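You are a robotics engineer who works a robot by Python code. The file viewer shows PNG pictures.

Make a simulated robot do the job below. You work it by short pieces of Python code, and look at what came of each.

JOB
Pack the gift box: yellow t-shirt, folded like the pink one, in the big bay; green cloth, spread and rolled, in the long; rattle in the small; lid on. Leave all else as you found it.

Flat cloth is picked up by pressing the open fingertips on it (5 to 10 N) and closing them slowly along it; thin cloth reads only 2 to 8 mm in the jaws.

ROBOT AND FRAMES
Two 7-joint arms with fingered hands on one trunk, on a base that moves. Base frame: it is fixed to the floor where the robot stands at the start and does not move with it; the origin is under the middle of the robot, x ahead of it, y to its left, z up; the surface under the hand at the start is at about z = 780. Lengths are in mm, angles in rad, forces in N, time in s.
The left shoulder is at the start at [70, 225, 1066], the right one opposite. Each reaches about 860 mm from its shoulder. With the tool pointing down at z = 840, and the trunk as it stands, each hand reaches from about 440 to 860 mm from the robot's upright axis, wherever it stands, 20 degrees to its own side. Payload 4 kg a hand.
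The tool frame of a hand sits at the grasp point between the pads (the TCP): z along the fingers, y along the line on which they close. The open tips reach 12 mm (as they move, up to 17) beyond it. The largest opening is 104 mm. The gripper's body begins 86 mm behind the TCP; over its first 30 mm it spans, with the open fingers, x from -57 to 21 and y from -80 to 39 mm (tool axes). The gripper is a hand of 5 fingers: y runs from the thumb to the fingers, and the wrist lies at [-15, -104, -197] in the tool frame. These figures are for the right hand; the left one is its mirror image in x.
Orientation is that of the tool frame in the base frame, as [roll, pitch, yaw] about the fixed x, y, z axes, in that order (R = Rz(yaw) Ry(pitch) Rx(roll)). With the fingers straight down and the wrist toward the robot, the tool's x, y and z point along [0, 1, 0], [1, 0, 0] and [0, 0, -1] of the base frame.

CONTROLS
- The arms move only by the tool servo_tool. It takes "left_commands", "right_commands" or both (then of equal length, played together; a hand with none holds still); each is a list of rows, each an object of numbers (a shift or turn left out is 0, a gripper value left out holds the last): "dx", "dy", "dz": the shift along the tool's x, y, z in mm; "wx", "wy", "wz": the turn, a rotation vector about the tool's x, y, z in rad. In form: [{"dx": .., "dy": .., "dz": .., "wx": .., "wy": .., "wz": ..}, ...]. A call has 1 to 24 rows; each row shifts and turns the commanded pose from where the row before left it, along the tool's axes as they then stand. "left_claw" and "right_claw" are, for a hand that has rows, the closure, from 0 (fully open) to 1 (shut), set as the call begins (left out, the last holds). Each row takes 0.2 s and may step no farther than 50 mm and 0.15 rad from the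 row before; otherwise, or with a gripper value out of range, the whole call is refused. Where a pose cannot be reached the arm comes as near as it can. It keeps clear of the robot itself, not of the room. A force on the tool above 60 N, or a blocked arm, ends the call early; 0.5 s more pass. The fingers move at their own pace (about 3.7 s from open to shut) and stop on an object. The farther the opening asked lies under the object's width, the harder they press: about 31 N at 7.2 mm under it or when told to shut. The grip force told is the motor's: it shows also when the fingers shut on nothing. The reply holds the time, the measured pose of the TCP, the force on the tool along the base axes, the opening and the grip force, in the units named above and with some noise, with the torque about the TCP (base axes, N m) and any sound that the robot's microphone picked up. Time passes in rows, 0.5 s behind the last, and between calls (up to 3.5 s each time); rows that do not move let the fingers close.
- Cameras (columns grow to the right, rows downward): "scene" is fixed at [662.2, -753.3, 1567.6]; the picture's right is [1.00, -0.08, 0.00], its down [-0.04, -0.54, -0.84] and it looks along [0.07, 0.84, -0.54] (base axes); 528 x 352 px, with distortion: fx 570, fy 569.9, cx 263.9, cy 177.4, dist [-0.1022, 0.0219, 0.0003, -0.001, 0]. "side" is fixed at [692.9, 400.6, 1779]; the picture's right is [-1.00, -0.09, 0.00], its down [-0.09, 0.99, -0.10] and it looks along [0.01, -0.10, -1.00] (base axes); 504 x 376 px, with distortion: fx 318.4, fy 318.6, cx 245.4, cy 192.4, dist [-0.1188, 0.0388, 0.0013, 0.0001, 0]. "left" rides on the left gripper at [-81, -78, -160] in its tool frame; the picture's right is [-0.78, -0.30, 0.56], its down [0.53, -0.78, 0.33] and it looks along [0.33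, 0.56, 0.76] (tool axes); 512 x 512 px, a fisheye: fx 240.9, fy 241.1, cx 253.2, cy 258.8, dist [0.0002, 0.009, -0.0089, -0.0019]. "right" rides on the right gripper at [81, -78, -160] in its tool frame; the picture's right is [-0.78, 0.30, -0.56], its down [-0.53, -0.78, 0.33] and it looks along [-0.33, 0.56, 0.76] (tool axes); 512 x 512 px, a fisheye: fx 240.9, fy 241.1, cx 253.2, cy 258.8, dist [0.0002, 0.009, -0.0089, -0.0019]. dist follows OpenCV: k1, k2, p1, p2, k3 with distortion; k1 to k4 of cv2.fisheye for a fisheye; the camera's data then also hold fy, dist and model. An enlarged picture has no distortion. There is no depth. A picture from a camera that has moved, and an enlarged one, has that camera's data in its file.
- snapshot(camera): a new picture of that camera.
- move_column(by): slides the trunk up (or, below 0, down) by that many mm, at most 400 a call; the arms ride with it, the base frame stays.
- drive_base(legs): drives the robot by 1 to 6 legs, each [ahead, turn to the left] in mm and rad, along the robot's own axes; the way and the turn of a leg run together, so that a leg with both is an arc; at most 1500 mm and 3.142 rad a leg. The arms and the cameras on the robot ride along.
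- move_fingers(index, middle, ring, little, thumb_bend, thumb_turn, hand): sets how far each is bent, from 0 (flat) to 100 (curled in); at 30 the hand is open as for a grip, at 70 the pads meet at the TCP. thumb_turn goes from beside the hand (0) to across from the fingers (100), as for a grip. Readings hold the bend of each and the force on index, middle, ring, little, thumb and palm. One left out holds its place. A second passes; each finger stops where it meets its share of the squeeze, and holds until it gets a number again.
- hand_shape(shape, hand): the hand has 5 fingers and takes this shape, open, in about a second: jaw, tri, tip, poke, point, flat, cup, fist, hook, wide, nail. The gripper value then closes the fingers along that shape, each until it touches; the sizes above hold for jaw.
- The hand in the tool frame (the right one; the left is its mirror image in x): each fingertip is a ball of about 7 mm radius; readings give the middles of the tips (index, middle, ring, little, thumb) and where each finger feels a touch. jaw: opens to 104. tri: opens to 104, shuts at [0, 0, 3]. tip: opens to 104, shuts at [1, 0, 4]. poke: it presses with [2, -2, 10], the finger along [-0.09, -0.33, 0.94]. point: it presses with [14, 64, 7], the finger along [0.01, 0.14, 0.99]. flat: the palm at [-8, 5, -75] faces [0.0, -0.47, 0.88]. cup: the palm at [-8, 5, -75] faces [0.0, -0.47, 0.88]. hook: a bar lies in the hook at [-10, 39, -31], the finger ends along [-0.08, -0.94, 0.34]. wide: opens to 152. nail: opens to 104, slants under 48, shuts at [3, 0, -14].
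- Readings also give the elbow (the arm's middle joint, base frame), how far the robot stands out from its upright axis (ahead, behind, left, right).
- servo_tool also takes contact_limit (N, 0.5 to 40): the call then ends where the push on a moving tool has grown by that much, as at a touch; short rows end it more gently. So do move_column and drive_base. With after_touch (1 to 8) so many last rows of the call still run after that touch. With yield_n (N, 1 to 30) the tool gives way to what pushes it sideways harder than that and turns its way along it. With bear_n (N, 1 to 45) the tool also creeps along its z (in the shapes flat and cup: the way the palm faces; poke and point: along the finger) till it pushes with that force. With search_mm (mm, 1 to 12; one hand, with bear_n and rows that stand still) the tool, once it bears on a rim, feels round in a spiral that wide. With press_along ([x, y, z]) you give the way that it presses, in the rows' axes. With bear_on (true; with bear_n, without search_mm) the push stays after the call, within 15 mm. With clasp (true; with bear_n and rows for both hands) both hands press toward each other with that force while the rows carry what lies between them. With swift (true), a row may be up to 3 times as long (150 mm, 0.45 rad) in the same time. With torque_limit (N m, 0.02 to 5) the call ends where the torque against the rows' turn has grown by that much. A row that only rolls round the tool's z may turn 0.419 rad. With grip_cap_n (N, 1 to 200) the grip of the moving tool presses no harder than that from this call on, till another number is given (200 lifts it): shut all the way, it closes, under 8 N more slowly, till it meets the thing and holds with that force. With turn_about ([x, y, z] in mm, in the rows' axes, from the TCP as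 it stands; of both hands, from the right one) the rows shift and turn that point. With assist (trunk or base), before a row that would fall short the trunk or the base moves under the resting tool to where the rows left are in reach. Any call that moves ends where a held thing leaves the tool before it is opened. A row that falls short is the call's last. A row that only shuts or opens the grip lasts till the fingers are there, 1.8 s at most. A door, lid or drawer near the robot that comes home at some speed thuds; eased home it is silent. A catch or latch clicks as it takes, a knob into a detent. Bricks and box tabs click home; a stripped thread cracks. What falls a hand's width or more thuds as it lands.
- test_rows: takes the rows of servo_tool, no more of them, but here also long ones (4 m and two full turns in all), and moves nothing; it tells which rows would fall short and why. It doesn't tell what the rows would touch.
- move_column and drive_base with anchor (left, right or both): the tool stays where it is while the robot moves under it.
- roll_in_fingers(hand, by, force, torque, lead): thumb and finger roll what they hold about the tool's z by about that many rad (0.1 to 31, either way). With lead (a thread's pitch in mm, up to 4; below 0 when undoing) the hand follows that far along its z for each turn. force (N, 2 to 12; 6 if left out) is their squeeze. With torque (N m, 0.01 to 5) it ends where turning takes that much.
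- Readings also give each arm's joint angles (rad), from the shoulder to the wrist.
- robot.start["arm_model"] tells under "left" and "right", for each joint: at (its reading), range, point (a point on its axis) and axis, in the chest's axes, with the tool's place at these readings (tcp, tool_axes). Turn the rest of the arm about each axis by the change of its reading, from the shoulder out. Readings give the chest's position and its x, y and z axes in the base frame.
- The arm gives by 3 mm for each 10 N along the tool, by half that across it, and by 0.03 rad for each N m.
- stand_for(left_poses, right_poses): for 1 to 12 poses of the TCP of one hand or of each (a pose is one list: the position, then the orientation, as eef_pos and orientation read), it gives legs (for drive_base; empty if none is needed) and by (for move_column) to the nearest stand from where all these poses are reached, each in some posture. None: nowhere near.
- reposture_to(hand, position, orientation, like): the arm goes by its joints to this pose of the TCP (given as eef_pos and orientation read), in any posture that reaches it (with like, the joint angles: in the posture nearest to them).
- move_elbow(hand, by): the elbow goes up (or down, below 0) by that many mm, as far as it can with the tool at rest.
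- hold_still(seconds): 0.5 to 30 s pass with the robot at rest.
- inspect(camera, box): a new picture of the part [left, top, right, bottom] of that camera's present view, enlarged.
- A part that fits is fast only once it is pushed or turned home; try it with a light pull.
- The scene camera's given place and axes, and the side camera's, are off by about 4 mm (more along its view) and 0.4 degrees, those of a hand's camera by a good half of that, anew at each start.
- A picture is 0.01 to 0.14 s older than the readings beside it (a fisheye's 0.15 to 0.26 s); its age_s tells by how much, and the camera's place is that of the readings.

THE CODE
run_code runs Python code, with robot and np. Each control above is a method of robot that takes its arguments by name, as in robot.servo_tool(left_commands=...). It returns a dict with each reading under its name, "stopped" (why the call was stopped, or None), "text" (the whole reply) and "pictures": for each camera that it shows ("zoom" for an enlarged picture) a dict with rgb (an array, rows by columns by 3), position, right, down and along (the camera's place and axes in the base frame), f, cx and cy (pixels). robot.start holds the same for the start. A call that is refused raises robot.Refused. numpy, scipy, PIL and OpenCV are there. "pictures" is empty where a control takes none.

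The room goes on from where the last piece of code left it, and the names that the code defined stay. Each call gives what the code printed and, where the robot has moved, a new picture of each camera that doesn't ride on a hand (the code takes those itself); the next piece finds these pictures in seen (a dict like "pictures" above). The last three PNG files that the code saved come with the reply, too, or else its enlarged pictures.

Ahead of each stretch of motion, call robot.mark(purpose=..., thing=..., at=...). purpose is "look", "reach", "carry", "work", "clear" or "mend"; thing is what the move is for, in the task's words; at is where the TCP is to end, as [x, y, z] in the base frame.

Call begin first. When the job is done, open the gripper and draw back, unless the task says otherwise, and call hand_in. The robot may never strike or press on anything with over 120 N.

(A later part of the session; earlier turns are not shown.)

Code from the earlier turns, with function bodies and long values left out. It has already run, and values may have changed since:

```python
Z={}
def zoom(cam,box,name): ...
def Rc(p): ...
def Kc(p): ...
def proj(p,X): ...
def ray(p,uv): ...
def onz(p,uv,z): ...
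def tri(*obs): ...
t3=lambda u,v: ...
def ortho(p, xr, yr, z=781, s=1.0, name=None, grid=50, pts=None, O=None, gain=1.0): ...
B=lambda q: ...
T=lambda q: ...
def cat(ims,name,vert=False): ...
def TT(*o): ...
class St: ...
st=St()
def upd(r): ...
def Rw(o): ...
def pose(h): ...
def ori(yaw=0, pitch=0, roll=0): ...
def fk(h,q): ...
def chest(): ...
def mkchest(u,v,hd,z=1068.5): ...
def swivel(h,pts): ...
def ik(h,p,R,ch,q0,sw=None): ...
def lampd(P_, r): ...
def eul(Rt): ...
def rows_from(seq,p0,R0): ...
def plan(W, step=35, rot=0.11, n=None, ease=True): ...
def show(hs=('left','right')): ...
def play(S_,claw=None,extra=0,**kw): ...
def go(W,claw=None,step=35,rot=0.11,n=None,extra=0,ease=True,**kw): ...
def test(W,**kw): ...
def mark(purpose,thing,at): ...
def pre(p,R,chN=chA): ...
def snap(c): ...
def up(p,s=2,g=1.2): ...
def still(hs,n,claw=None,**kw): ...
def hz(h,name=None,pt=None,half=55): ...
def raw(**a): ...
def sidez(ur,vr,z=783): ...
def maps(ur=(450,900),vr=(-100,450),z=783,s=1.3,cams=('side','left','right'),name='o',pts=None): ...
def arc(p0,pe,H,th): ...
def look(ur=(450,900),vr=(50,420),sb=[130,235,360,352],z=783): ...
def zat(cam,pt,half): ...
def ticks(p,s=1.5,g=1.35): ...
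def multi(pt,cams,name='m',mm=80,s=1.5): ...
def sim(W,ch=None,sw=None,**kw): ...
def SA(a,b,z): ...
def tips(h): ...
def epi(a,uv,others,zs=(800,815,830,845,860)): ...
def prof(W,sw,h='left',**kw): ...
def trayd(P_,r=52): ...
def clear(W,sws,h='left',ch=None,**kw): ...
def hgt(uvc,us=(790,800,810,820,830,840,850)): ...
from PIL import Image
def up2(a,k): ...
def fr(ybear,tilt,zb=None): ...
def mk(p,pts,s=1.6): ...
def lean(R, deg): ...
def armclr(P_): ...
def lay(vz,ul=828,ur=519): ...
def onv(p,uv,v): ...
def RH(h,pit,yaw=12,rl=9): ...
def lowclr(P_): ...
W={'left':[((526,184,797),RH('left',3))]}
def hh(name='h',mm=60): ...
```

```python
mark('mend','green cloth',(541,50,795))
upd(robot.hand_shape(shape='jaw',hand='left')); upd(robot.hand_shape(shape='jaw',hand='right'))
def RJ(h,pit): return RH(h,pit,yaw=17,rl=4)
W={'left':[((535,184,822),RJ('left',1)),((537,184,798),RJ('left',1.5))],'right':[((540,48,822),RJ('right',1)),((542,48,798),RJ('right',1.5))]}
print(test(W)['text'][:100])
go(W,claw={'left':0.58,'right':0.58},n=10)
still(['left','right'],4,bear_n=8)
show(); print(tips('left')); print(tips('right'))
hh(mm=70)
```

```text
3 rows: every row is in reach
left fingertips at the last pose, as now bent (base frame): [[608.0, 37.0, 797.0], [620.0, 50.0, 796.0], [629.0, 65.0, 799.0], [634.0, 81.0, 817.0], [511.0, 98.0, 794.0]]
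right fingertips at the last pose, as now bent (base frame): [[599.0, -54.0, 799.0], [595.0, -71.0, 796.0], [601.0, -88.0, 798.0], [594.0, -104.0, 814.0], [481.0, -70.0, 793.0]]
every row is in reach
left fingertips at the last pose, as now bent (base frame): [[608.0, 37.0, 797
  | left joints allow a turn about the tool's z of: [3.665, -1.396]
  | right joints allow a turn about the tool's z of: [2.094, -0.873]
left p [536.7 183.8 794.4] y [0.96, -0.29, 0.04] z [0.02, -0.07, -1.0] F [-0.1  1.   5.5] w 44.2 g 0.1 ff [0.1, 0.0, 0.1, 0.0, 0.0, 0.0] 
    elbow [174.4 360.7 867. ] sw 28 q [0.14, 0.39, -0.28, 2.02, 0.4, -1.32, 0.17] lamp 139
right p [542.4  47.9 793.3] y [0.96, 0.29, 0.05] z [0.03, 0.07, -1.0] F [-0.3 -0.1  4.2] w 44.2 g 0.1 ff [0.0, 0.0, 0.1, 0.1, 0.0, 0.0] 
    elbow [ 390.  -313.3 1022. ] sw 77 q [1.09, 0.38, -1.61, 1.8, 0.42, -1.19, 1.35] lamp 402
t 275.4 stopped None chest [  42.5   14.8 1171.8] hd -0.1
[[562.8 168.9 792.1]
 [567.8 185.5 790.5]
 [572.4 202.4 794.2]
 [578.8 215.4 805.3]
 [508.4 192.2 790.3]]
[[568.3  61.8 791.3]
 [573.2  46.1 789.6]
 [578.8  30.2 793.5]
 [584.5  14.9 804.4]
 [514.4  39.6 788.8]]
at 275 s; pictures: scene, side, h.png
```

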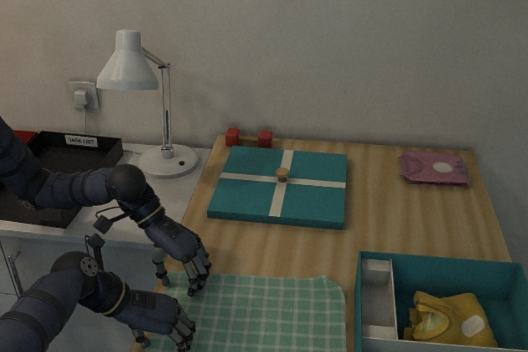

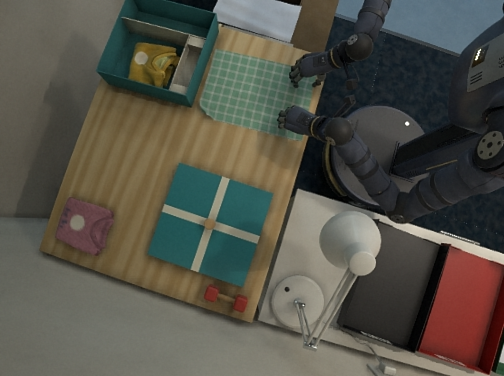

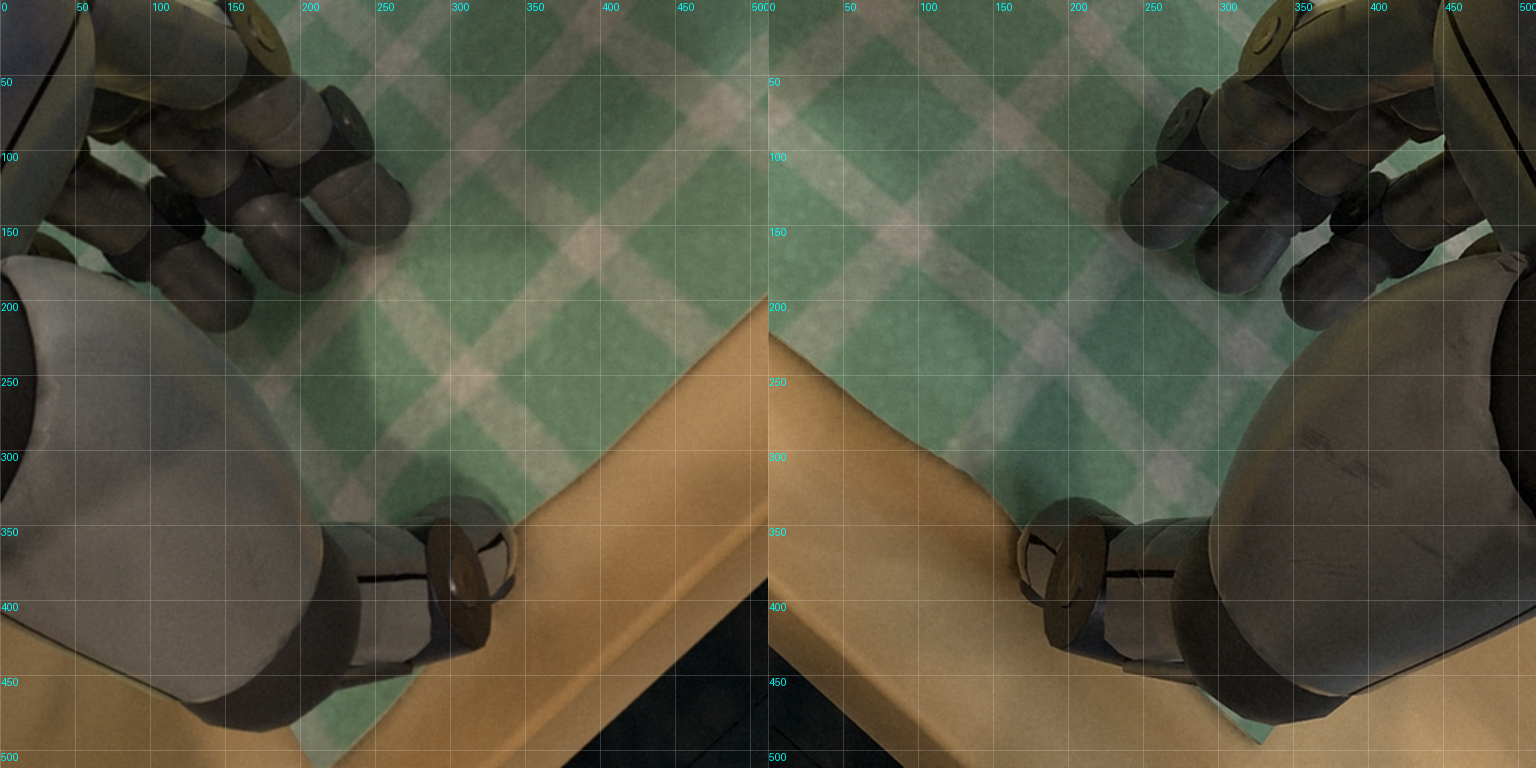

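```python
still(['left','right'],8,claw={'left':1.0,'right':1.0},bear_n=8,grip_cap_n=12)
show()
hh(mm=70)
```

```text
left p [536.8 183.4 793.6] y [0.96, -0.29, 0.05] z [0.03, -0.07, -1.0] F [0.1 0.7 6.8] w 0.0 g 12.2 ff [0.0, 0.0, 0.0, 0.0, 0.0, 0.1] 
    elbow [173.4 360.5 867. ] sw 28 q [0.13, 0.39, -0.28, 2.02, 0.4, -1.32, 0.17] lamp 139
right p [542.   49.6 793.2] y [0.96, 0.29, 0.05] z [0.03, 0.07, -1.0] F [0.9 1.2 8.7] w 0.0 g 11.7 ff [0.0, 0.0, 0.1, 0.0, 1.1, 0.1] 
    elbow [ 389.8 -312.3 1020. ] sw 77 q [1.08, 0.37, -1.61, 1.8, 0.41, -1.19, 1.35] lamp 401
t 279.9 stopped None chest [  41.8   14.7 1171.8] hd -0.1
at 280 s; pictures: scene, side, h.png
```

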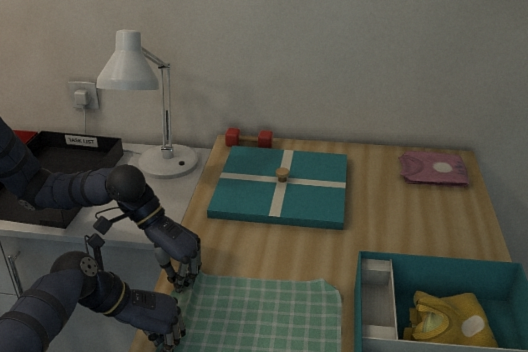

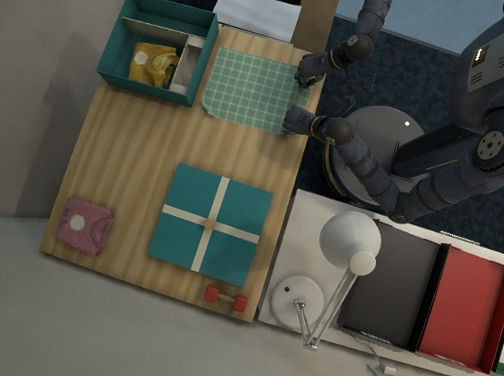

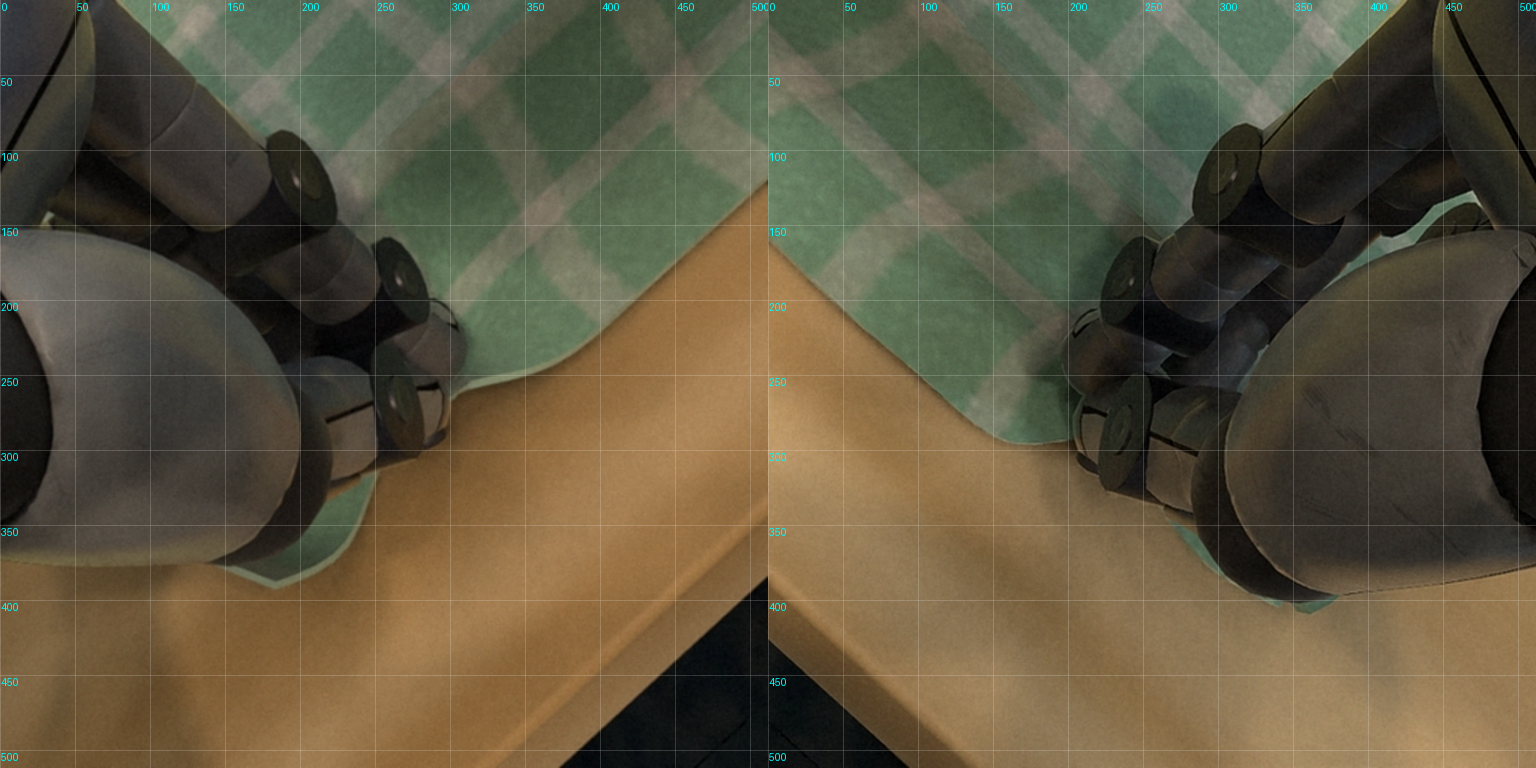

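```python
mark('work','green cloth',(600,50,805))
go({'left':[((539,183,822),RJ('left',-2))],'right':[((544,50,822),RJ('right',-2))]},step=10)
show(); print(tips('left')); print(tips('right'))
hh(mm=80)
Image.fromarray(up2(zoom('scene',[130,255,256,339],'zs')['rgb'],2.5)).save('a.png')
```

```text
| left joints allow a turn about the tool's z of: [3.491, -1.396]
  | right joints allow a turn about the tool's z of: [2.094, -3.491]
left p [539.1 183.2 818.3] y [0.96, -0.29, -0.02] z [-0.04, -0.07, -1.0] F [ 1.6  0.6 -1.3] w 0.0 g 3.8 ff [0.0, 0.0, 0.1, 0.0, 0.1, 0.1] 
    elbow [200.1 360.  873. ] sw 27 q [0.22, 0.39, -0.27, 2.03, 0.46, -1.46, 0.19] lamp 125
right p [544.8  48.4 817.4] y [0.96, 0.3, -0.02] z [-0.04, 0.07, -1.0] F [ 0.9  0.6 -1.5] w 0.0 g 11.8 ff [0.0, 0.0, 0.1, 0.1, 0.1, 0.0] 
    elbow [ 397.3 -313.8 1036. ] sw 77 q [1.13, 0.38, -1.56, 1.81, 0.57, -1.22, 1.28] lamp 401
t 281.1 stopped None chest [  43.2   14.9 1171.7] hd -0.1
[[538.3 176.8 815.2]
 [539.7 194.  812.7]
 [547.3 209.9 816.5]
 [553.8 224.7 826.5]
 [534.4 185.3 814.7]]
[[542.4  54.  814.7]
 [552.5  39.4 812.9]
 [552.9  22.1 815.2]
 [560.    7.2 826.3]
 [539.5  44.9 815.2]]
at 283 s; pictures: scene, side, h.png, zs.png, a.png
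```

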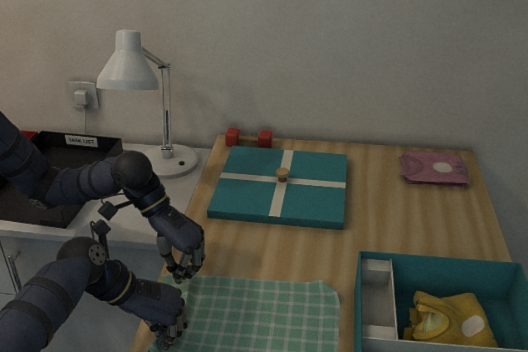

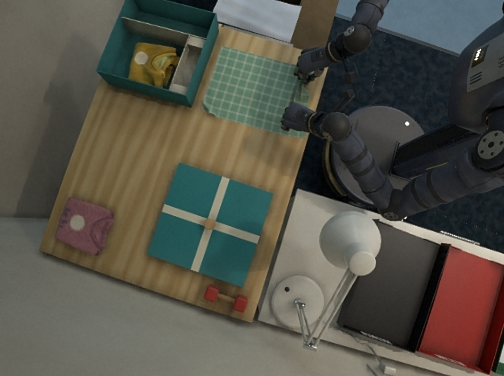

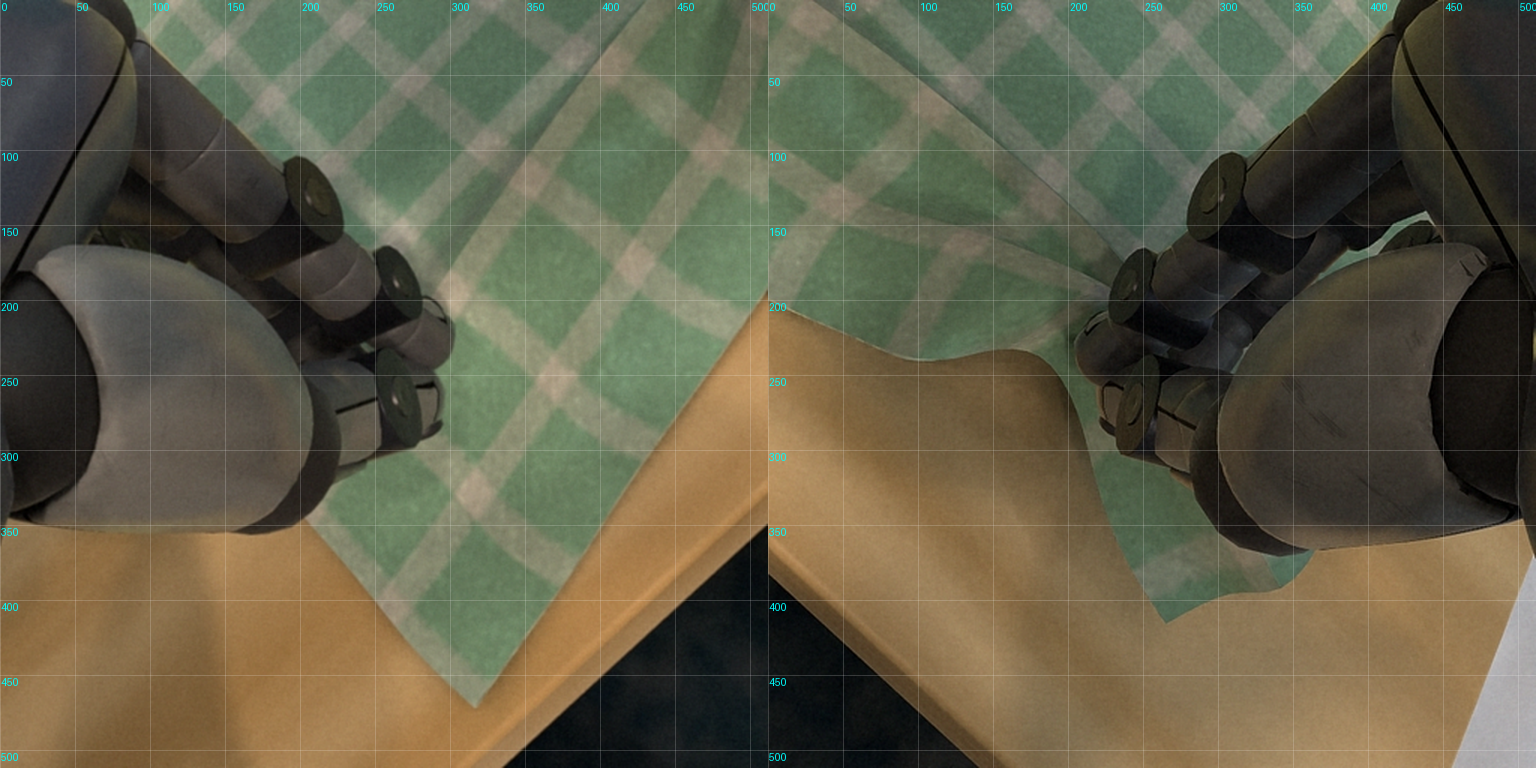

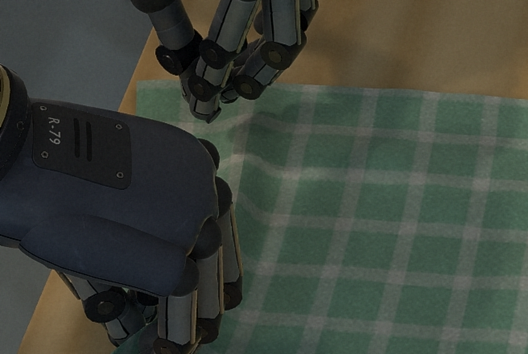

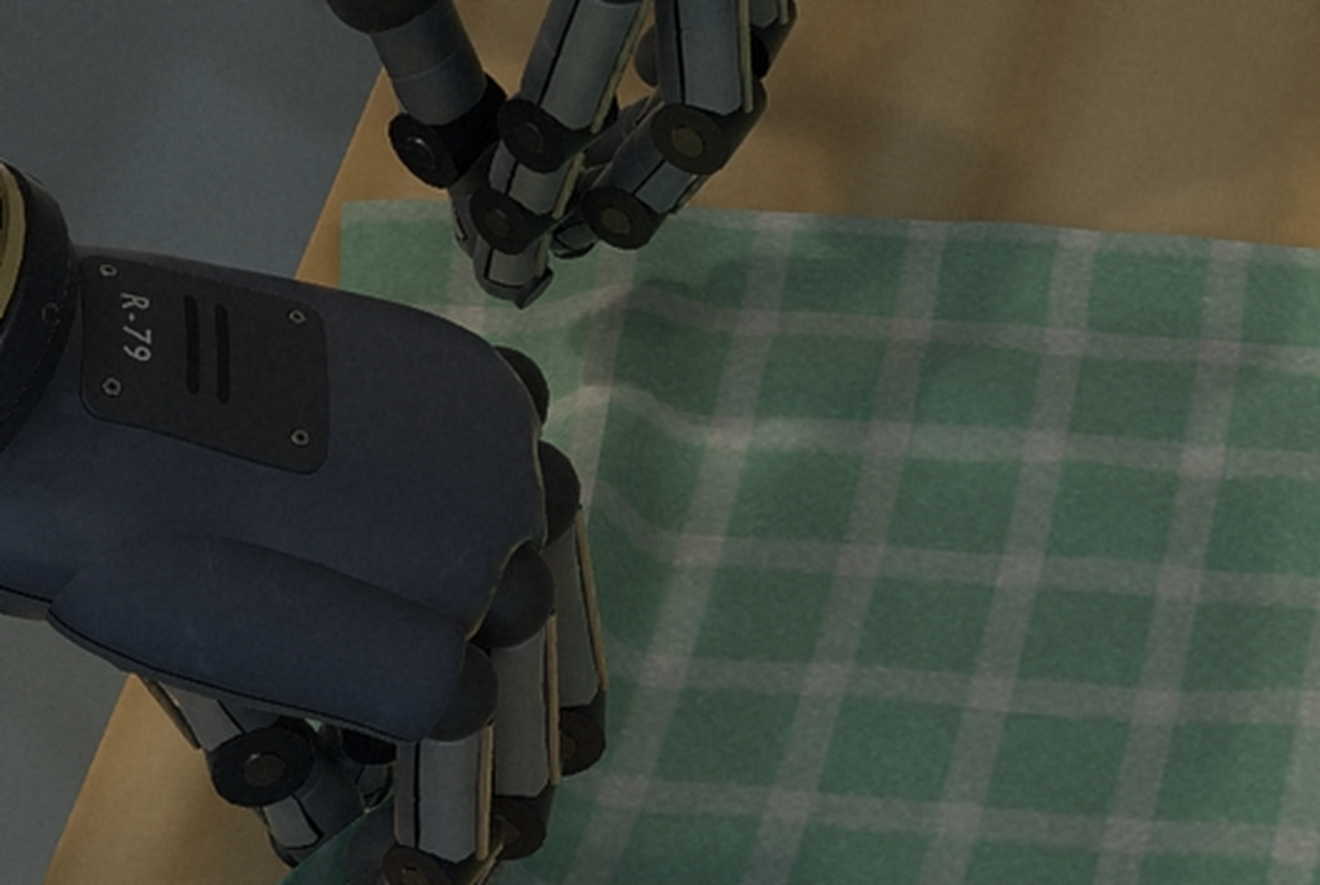

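```python
maps((460,660),(-50,260),z=783,s=1.9,cams=('side','left','right'))
```

```text
at 286 s; pictures: o.png
```

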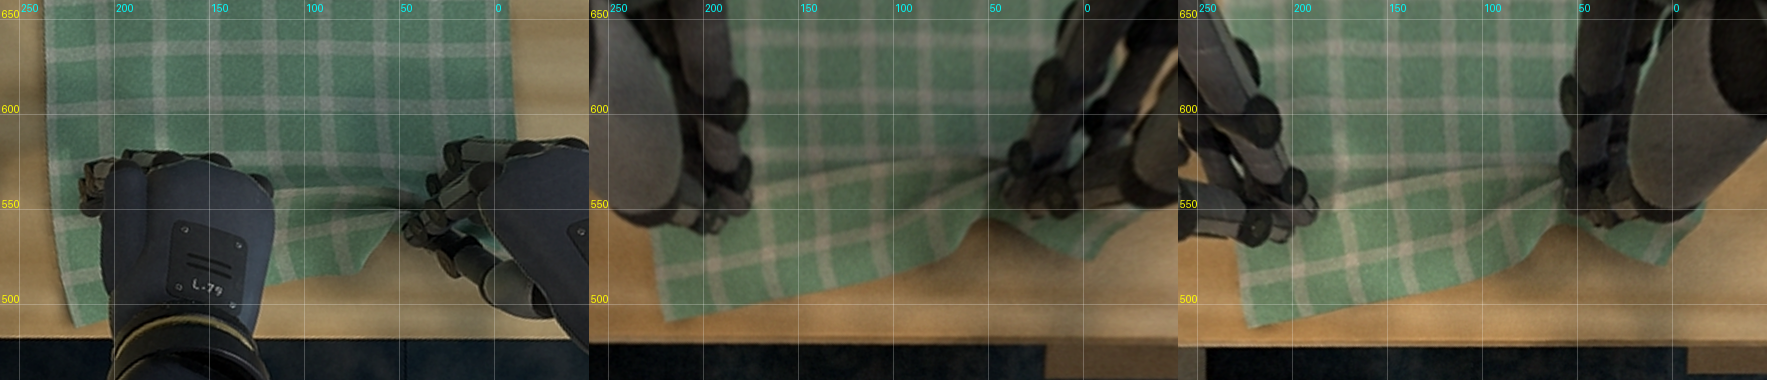

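```python
mark('mend','green cloth',(540,176,793))
Rl_=RH('left',0.5,yaw=24,rl=1)
S_=plan({'left':[((540,177,818),Rl_),((540,176,797),Rl_)]},n=7)
S_['left']=[S_['left'][0]]*3+S_['left']
play(S_,claw={'left':0.57})
still(['left'],4,bear_n=9)
show(['left']); print(tips('left'))
still(['left'],8,claw={'left':1.0},bear_n=9,grip_cap_n=12)
show(); print(tips('left'))
hh(mm=70)
```

```text
| left joints allow a turn about the tool's z of: [3.491, -1.396]
left p [540.8 175.9 793.4] y [0.91, -0.4, 0.01] z [0.01, -0.02, -1.0] F [-0.9 -0.2  9.2] w 44.6 g 0.0 ff [0.0, 0.0, 0.0, 0.0, 0.0, 0.1] 
    elbow [191.8 365.4 873. ] sw 30 q [0.2, 0.41, -0.33, 1.99, 0.46, -1.34, 0.08] lamp 137
t 289.4 stopped None chest [  42.5   14.7 1171.8] hd -0.1
[[565.3 158.7 790. ]
 [571.7 174.3 790.1]
 [579.2 189.1 793.1]
 [587.3 202.4 806. ]
 [512.  188.1 789.8]]
left p [540.7 175.9 793.1] y [0.91, -0.4, 0.02] z [0.01, -0.02, -1.0] F [-0.8 -0.2  9.3] w 0.0 g 12.0 ff [0.0, 0.1, 0.0, 0.0, 0.1, 0.0] 
    elbow [190.6 366.2 873. ] sw 30 q [0.19, 0.41, -0.33, 1.99, 0.45, -1.33, 0.08] lamp 137
right p [544.   48.4 817.6] y [0.96, 0.3, -0.02] z [-0.04, 0.07, -1.0] F [ 0.6  0.6 -1.4] w 0.0 g 12.3 ff [0.0, 0.1, 0.0, 0.0, 0.0, 0.1] 
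    elbow [ 397.3 -313.8 1036. ] sw 77 q [1.13, 0.38, -1.56, 1.8, 0.57, -1.22, 1.28] lamp 401
t 293.0 stopped None chest [  42.1   14.8 1171.8] hd -0.1
[[536.6 170.  789.9]
 [548.  184.6 789.1]
 [551.6 201.3 792.6]
 [558.5 215.  804.6]
 [533.3 179.  791.9]]
at 293 s; pictures: scene, side, h.png
```

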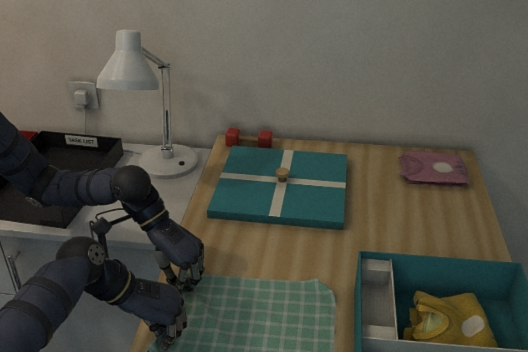

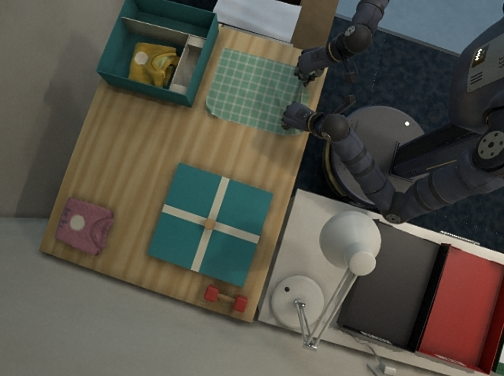

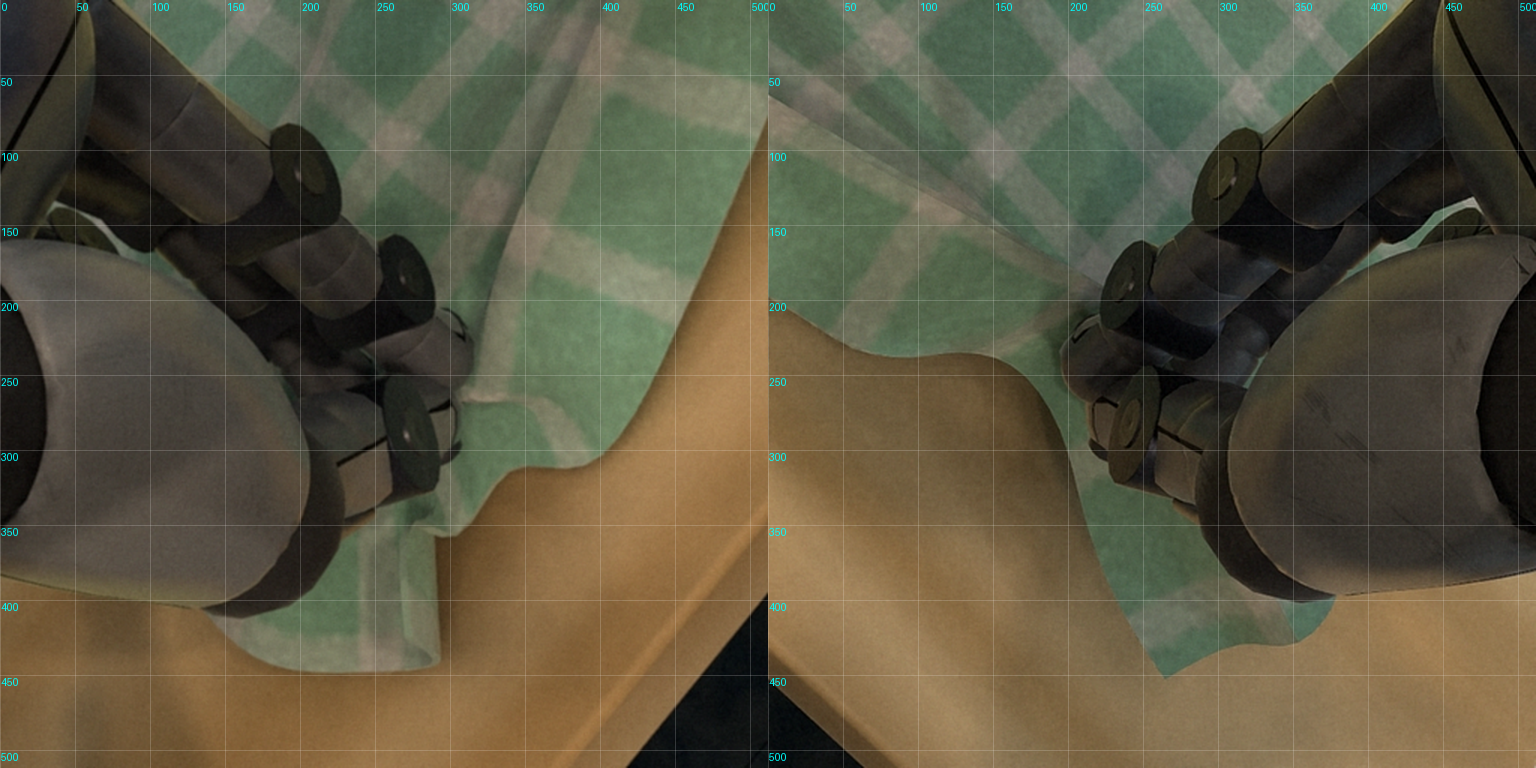

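```python
mark('work','green cloth',(516,49,800))
Rl_=pose('left')[1]
go({'left':[((538,177,803),Rl_),((528,178,803),RH('left',4,yaw=20,rl=2))],'right':[((532,48,812),RJ('right',0)),((516,48,803),RJ('right',4))]},step=9)
show()
maps((440,860),(-50,260),z=783,s=1.5,cams=('side','left','right'))
```

```text
| left joints allow a turn about the tool's z of: [3.665, -1.222]
  | right joints allow a turn about the tool's z of: [1.92, -1.047]
left p [527.7 178.7 798.8] y [0.94, -0.34, 0.08] z [0.07, -0.04, -1.0] F [ 1.2 -0.3 -0.7] w 0.0 g 12.0 ff [0.1, 0.1, 0.0, 0.0, 0.1, 0.1] 
    elbow [164.9 366.9 868. ] sw 29 q [0.1, 0.41, -0.3, 2.08, 0.38, -1.29, 0.14] lamp 141
right p [516.6  48.4 803.5] y [0.95, 0.29, 0.09] z [0.07, 0.07, -1.0] F [2.5 0.2 1.8] w 0.0 g 12.2 ff [0.0, 0.0, 0.0, 0.0, 0.0, 0.1] 
    elbow [ 387.1 -319.  1019. ] sw 77 q [1.08, 0.39, -1.63, 1.92, 0.34, -1.27, 1.41] lamp 398
t 294.4 stopped None chest [  43.1   15.  1172.1] hd -0.1
at 295 s; pictures: scene, side, o.png
```

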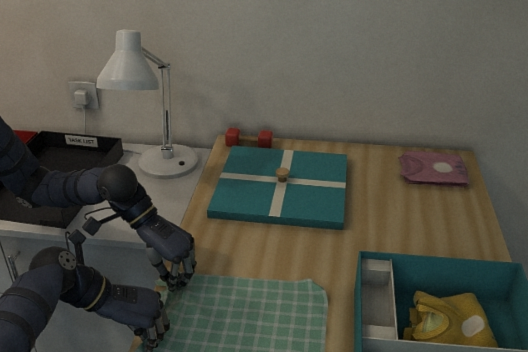

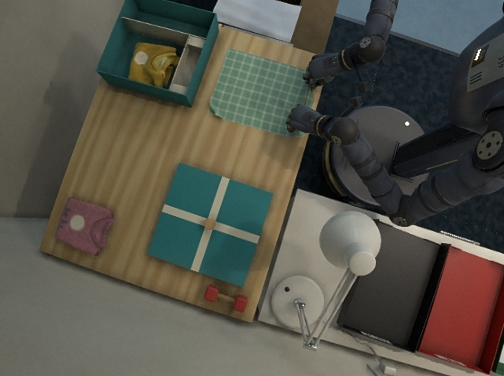

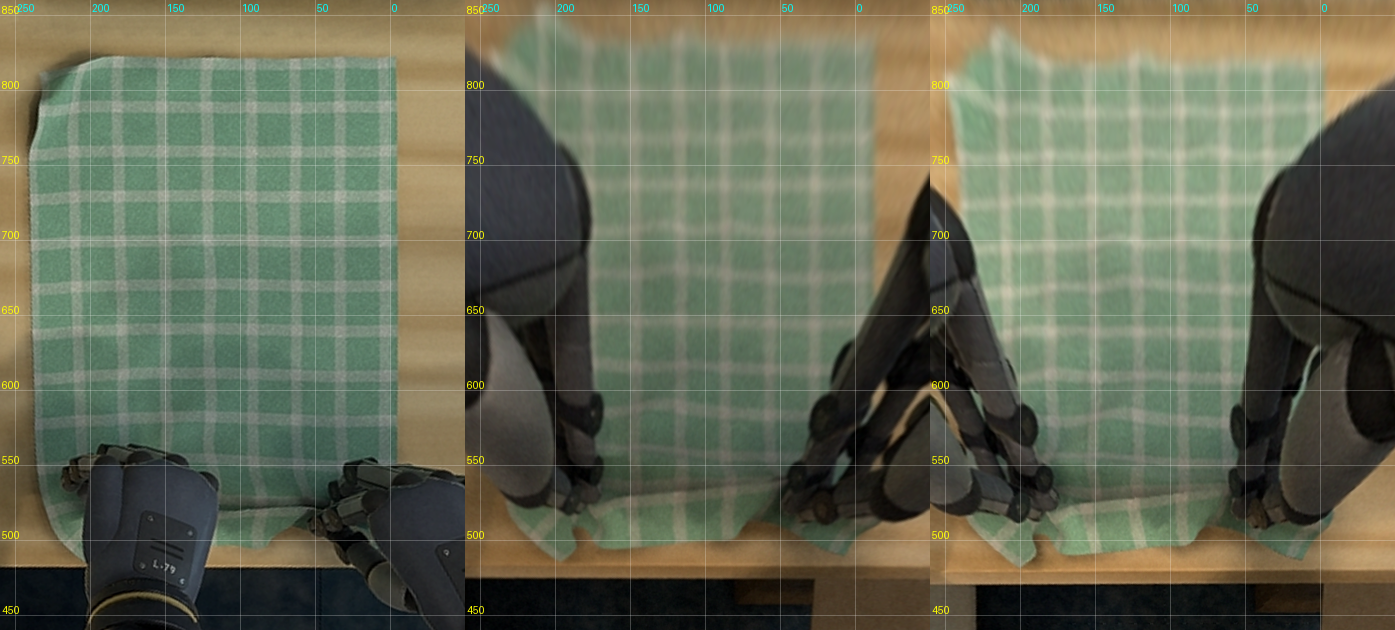

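```python
pl,Rl_=pose('left'); pr,Rr_=pose('right')
S_=plan({'left':[(pl+[-12,0,-1],RH('left',6,yaw=17,rl=4)),(pl+[-26,2,2],RJ('left',10)),(pl+[-42,4,10],RJ('left',16))],
         'right':[(pr+[-12,0,-5],RJ('right',6)),(pr+[-24,1,-3],RJ('right',10)),(pr+[-30,2,5],RJ('right',16))]},n=9,ease=False)
play(S_,claw={'left':0.6,'right':0.6})
show()
maps((420,600),(-50,260),z=783,s=1.9,cams=('side','left','right'))
hh(mm=90)
```

```text
| left joints allow a turn about the tool's z of: [4.887, -0.698]
  | right joints allow a turn about the tool's z of: [0.873, -1.571]
left p [485.5 182.  808.7] y [0.91, -0.29, 0.28] z [0.27, -0.07, -0.96] F [ 1.4  0.1 -0.6] w 41.3 g 0.2 ff [0.0, 0.0, 0.0, 0.0, 0.1, 0.0] 
    elbow [ 77.7 373.  869. ] sw 28 q [-0.18, 0.43, -0.24, 2.28, 0.2, -1.04, 0.19] lamp 158
right p [486.4  50.4 807.8] y [0.91, 0.29, 0.28] z [0.28, 0.07, -0.96] F [0.6 0.2 1.7] w 39.7 g 0.0 ff [0.0, 0.0, 0.0, 0.0, 0.0, 0.0] 
    elbow [ 373.1 -315.8  995. ] sw 73 q [0.99, 0.38, -1.72, 2.05, -0.01, -1.43, 1.52] lamp 398
t 296.7 stopped None chest [  43.1   14.8 1172.1] hd -0.1
at 297 s; pictures: scene, side, o.png, h.png
```

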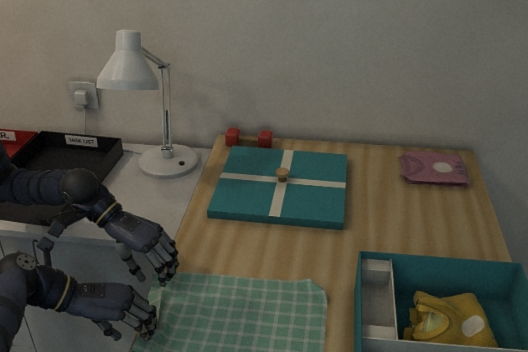

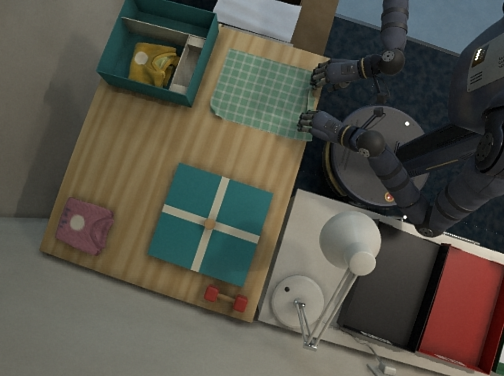

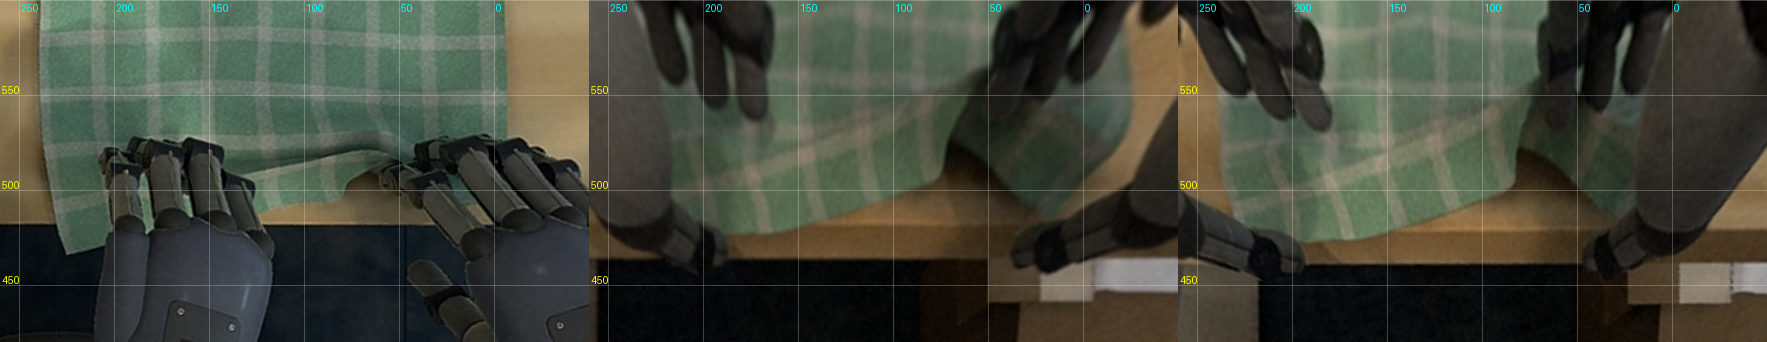

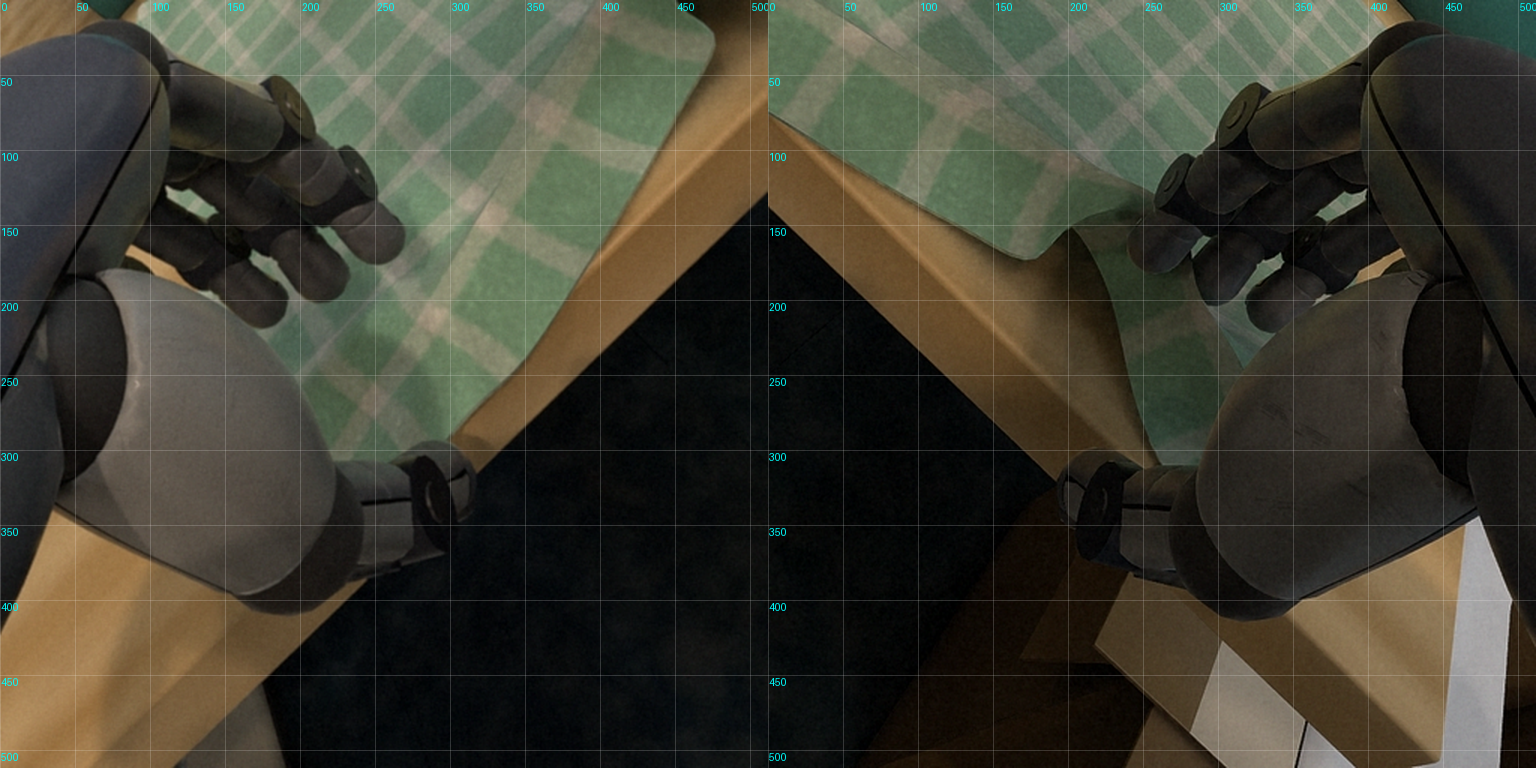

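```python
print(tips('right')); print(tips('left')); print({k:v for k,v in st.r.items() if k.startswith('right') and ('fing' in k or 'bend' in k or 'touch' in k)})
multi((505,55,800),['left','right','side'],'m',mm=55,s=1.2)
```

```text
[[511.   63.7 811.6]
 [515.6  48.4 812.1]
 [521.4  32.7 816.1]
 [524.7  17.4 828.9]
 [460.6  42.3 796.9]]
[[510.  168.  812.5]
 [515.6 183.8 813.2]
 [520.8 200.5 816.4]
 [523.6 215.6 829.1]
 [460.1 190.  798.2]]
{'right_bend': [54.0, 54.0, 54.0, 54.0, 55.0, 100.0], 'right_finger forces': [0.0, 0.0, 0.0, 0.0, 0.0, 0.0], 'right_fingertips': [[5.3, 27.5, 4.1], [-10.7, 27.4, 3.8], [-27.5, 29.2, 0.5], [-43.3, 31.4, -11.9], [0.2, -29.0, 2.8]], 'right_touch': [None, None, None, None, [1.9, -13.2, 11.4]]}
at 297 s; pictures: m.png
```

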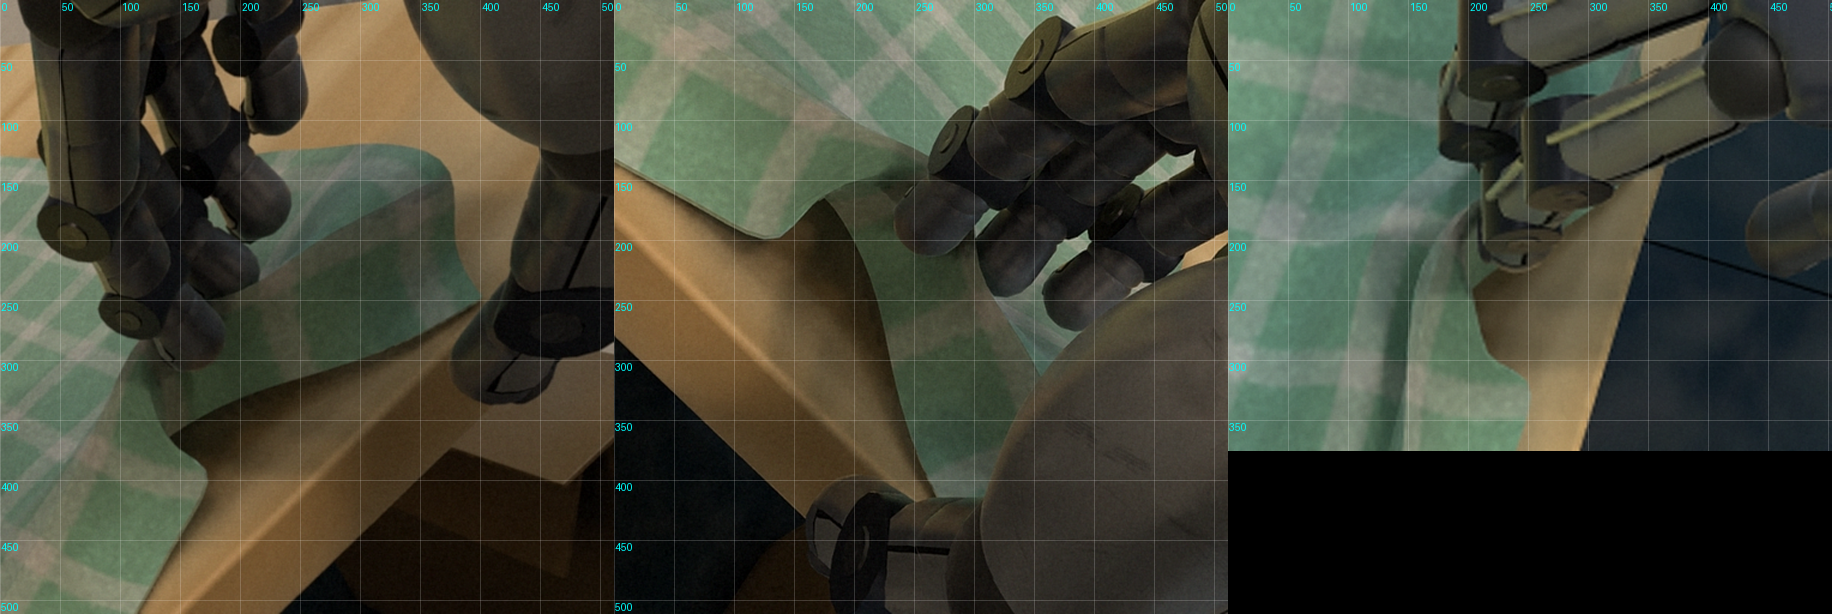

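```python
mark('reach','green cloth',(474,50,790))
upd(robot.hand_shape(shape='tip',hand='right')); upd(robot.hand_shape(shape='tip',hand='left'))
show()
maps((420,600),(-50,260),z=783,s=1.9,cams=('side','left','right'))
hh(mm=90)
```

```text
left p [485.8 182.2 808.5] y [0.92, -0.29, 0.28] z [0.27, -0.07, -0.96] F [ 1.1  0.1 -0.3] w 100.0 g 0.1 ff [0.0, 0.0, 0.0, 0.1, 0.1, 0.0] 
    elbow [ 77.7 373.  869. ] sw 28 q [-0.18, 0.43, -0.25, 2.28, 0.2, -1.04, 0.19] lamp 158
right p [486.6  50.6 807.9] y [0.91, 0.29, 0.28] z [0.28, 0.07, -0.96] F [0.5 0.4 1.9] w 98.9 g 0.1 ff [0.0, 0.1, 0.0, 0.0, 0.0, 0.1] 
    elbow [ 373.1 -315.8  995. ] sw 73 q [0.99, 0.38, -1.72, 2.05, -0.01, -1.43, 1.52] lamp 398
t 298.6 stopped None chest [  43.2   15.  1172.1] hd -0.1
at 299 s; pictures: scene, side, o.png, h.png
```

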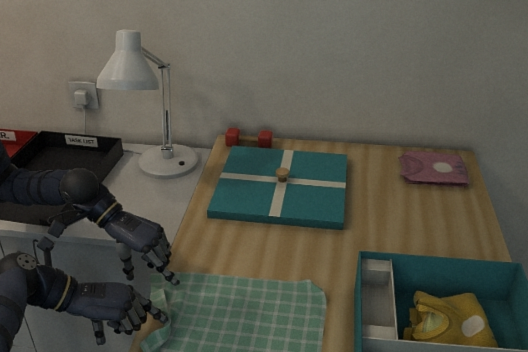

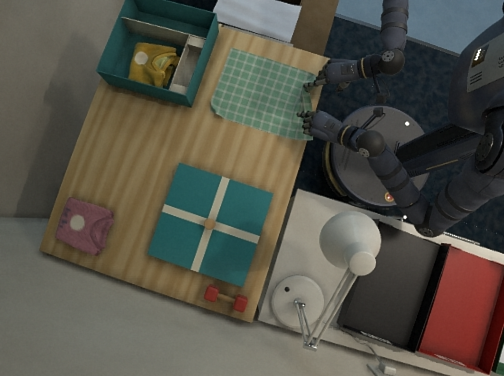

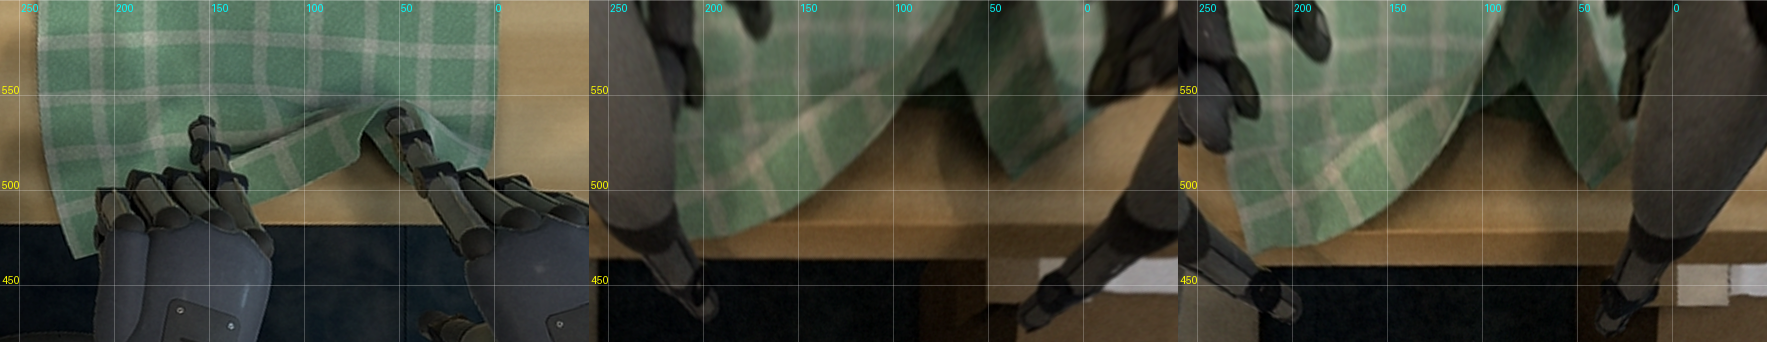

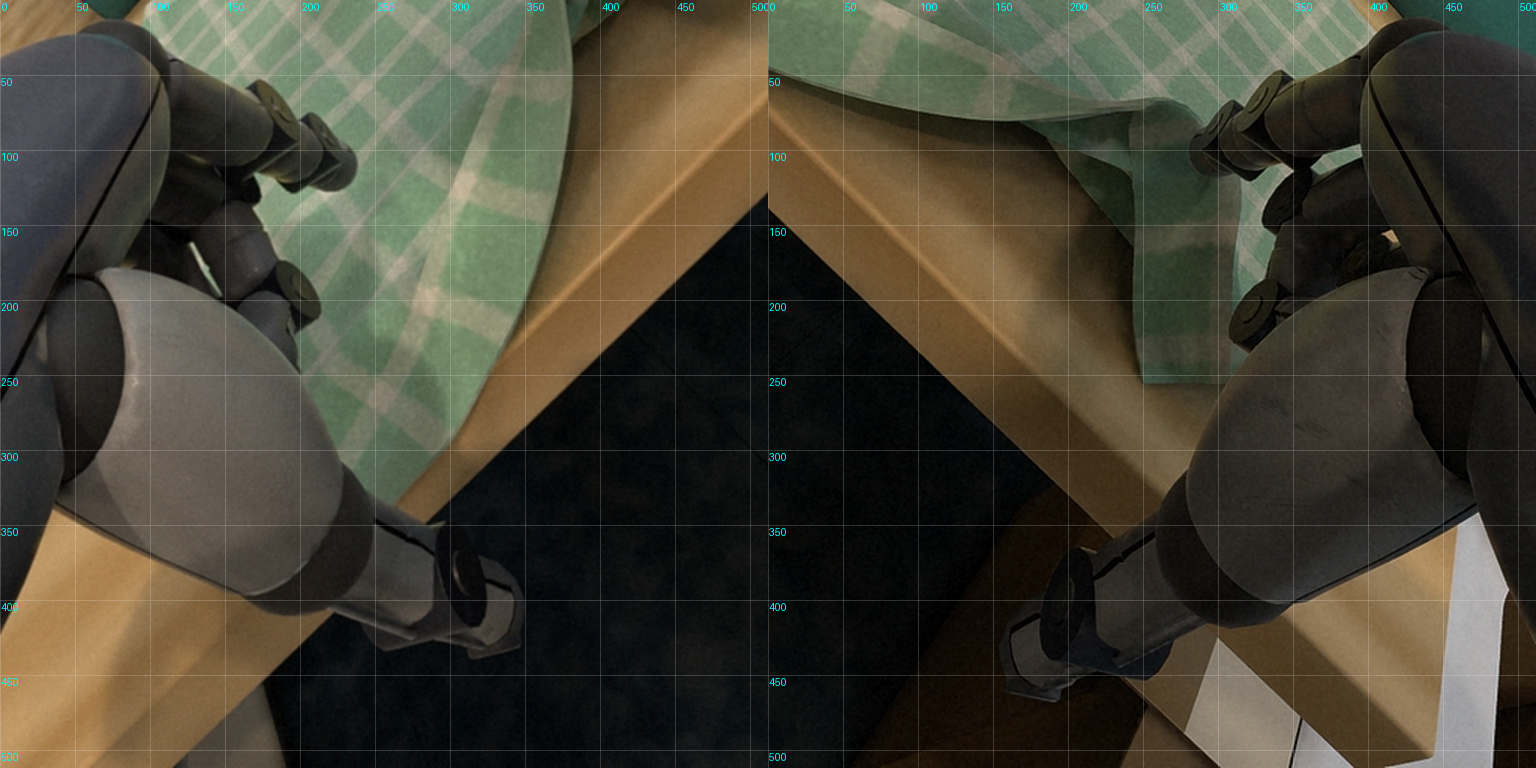

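```python
pt=tips('right')[0]; print(pt)
multi(pt,['left','right','side'],'m',mm=35,s=1.2)
Image.fromarray(up2(zoom('scene',[130,292,220,352],'zs')['rgb'],2.5)).save('a.png')
```

```text
[539.8  68.1 822.6]
at 299 s; pictures: m.png, zs.png, a.png
```

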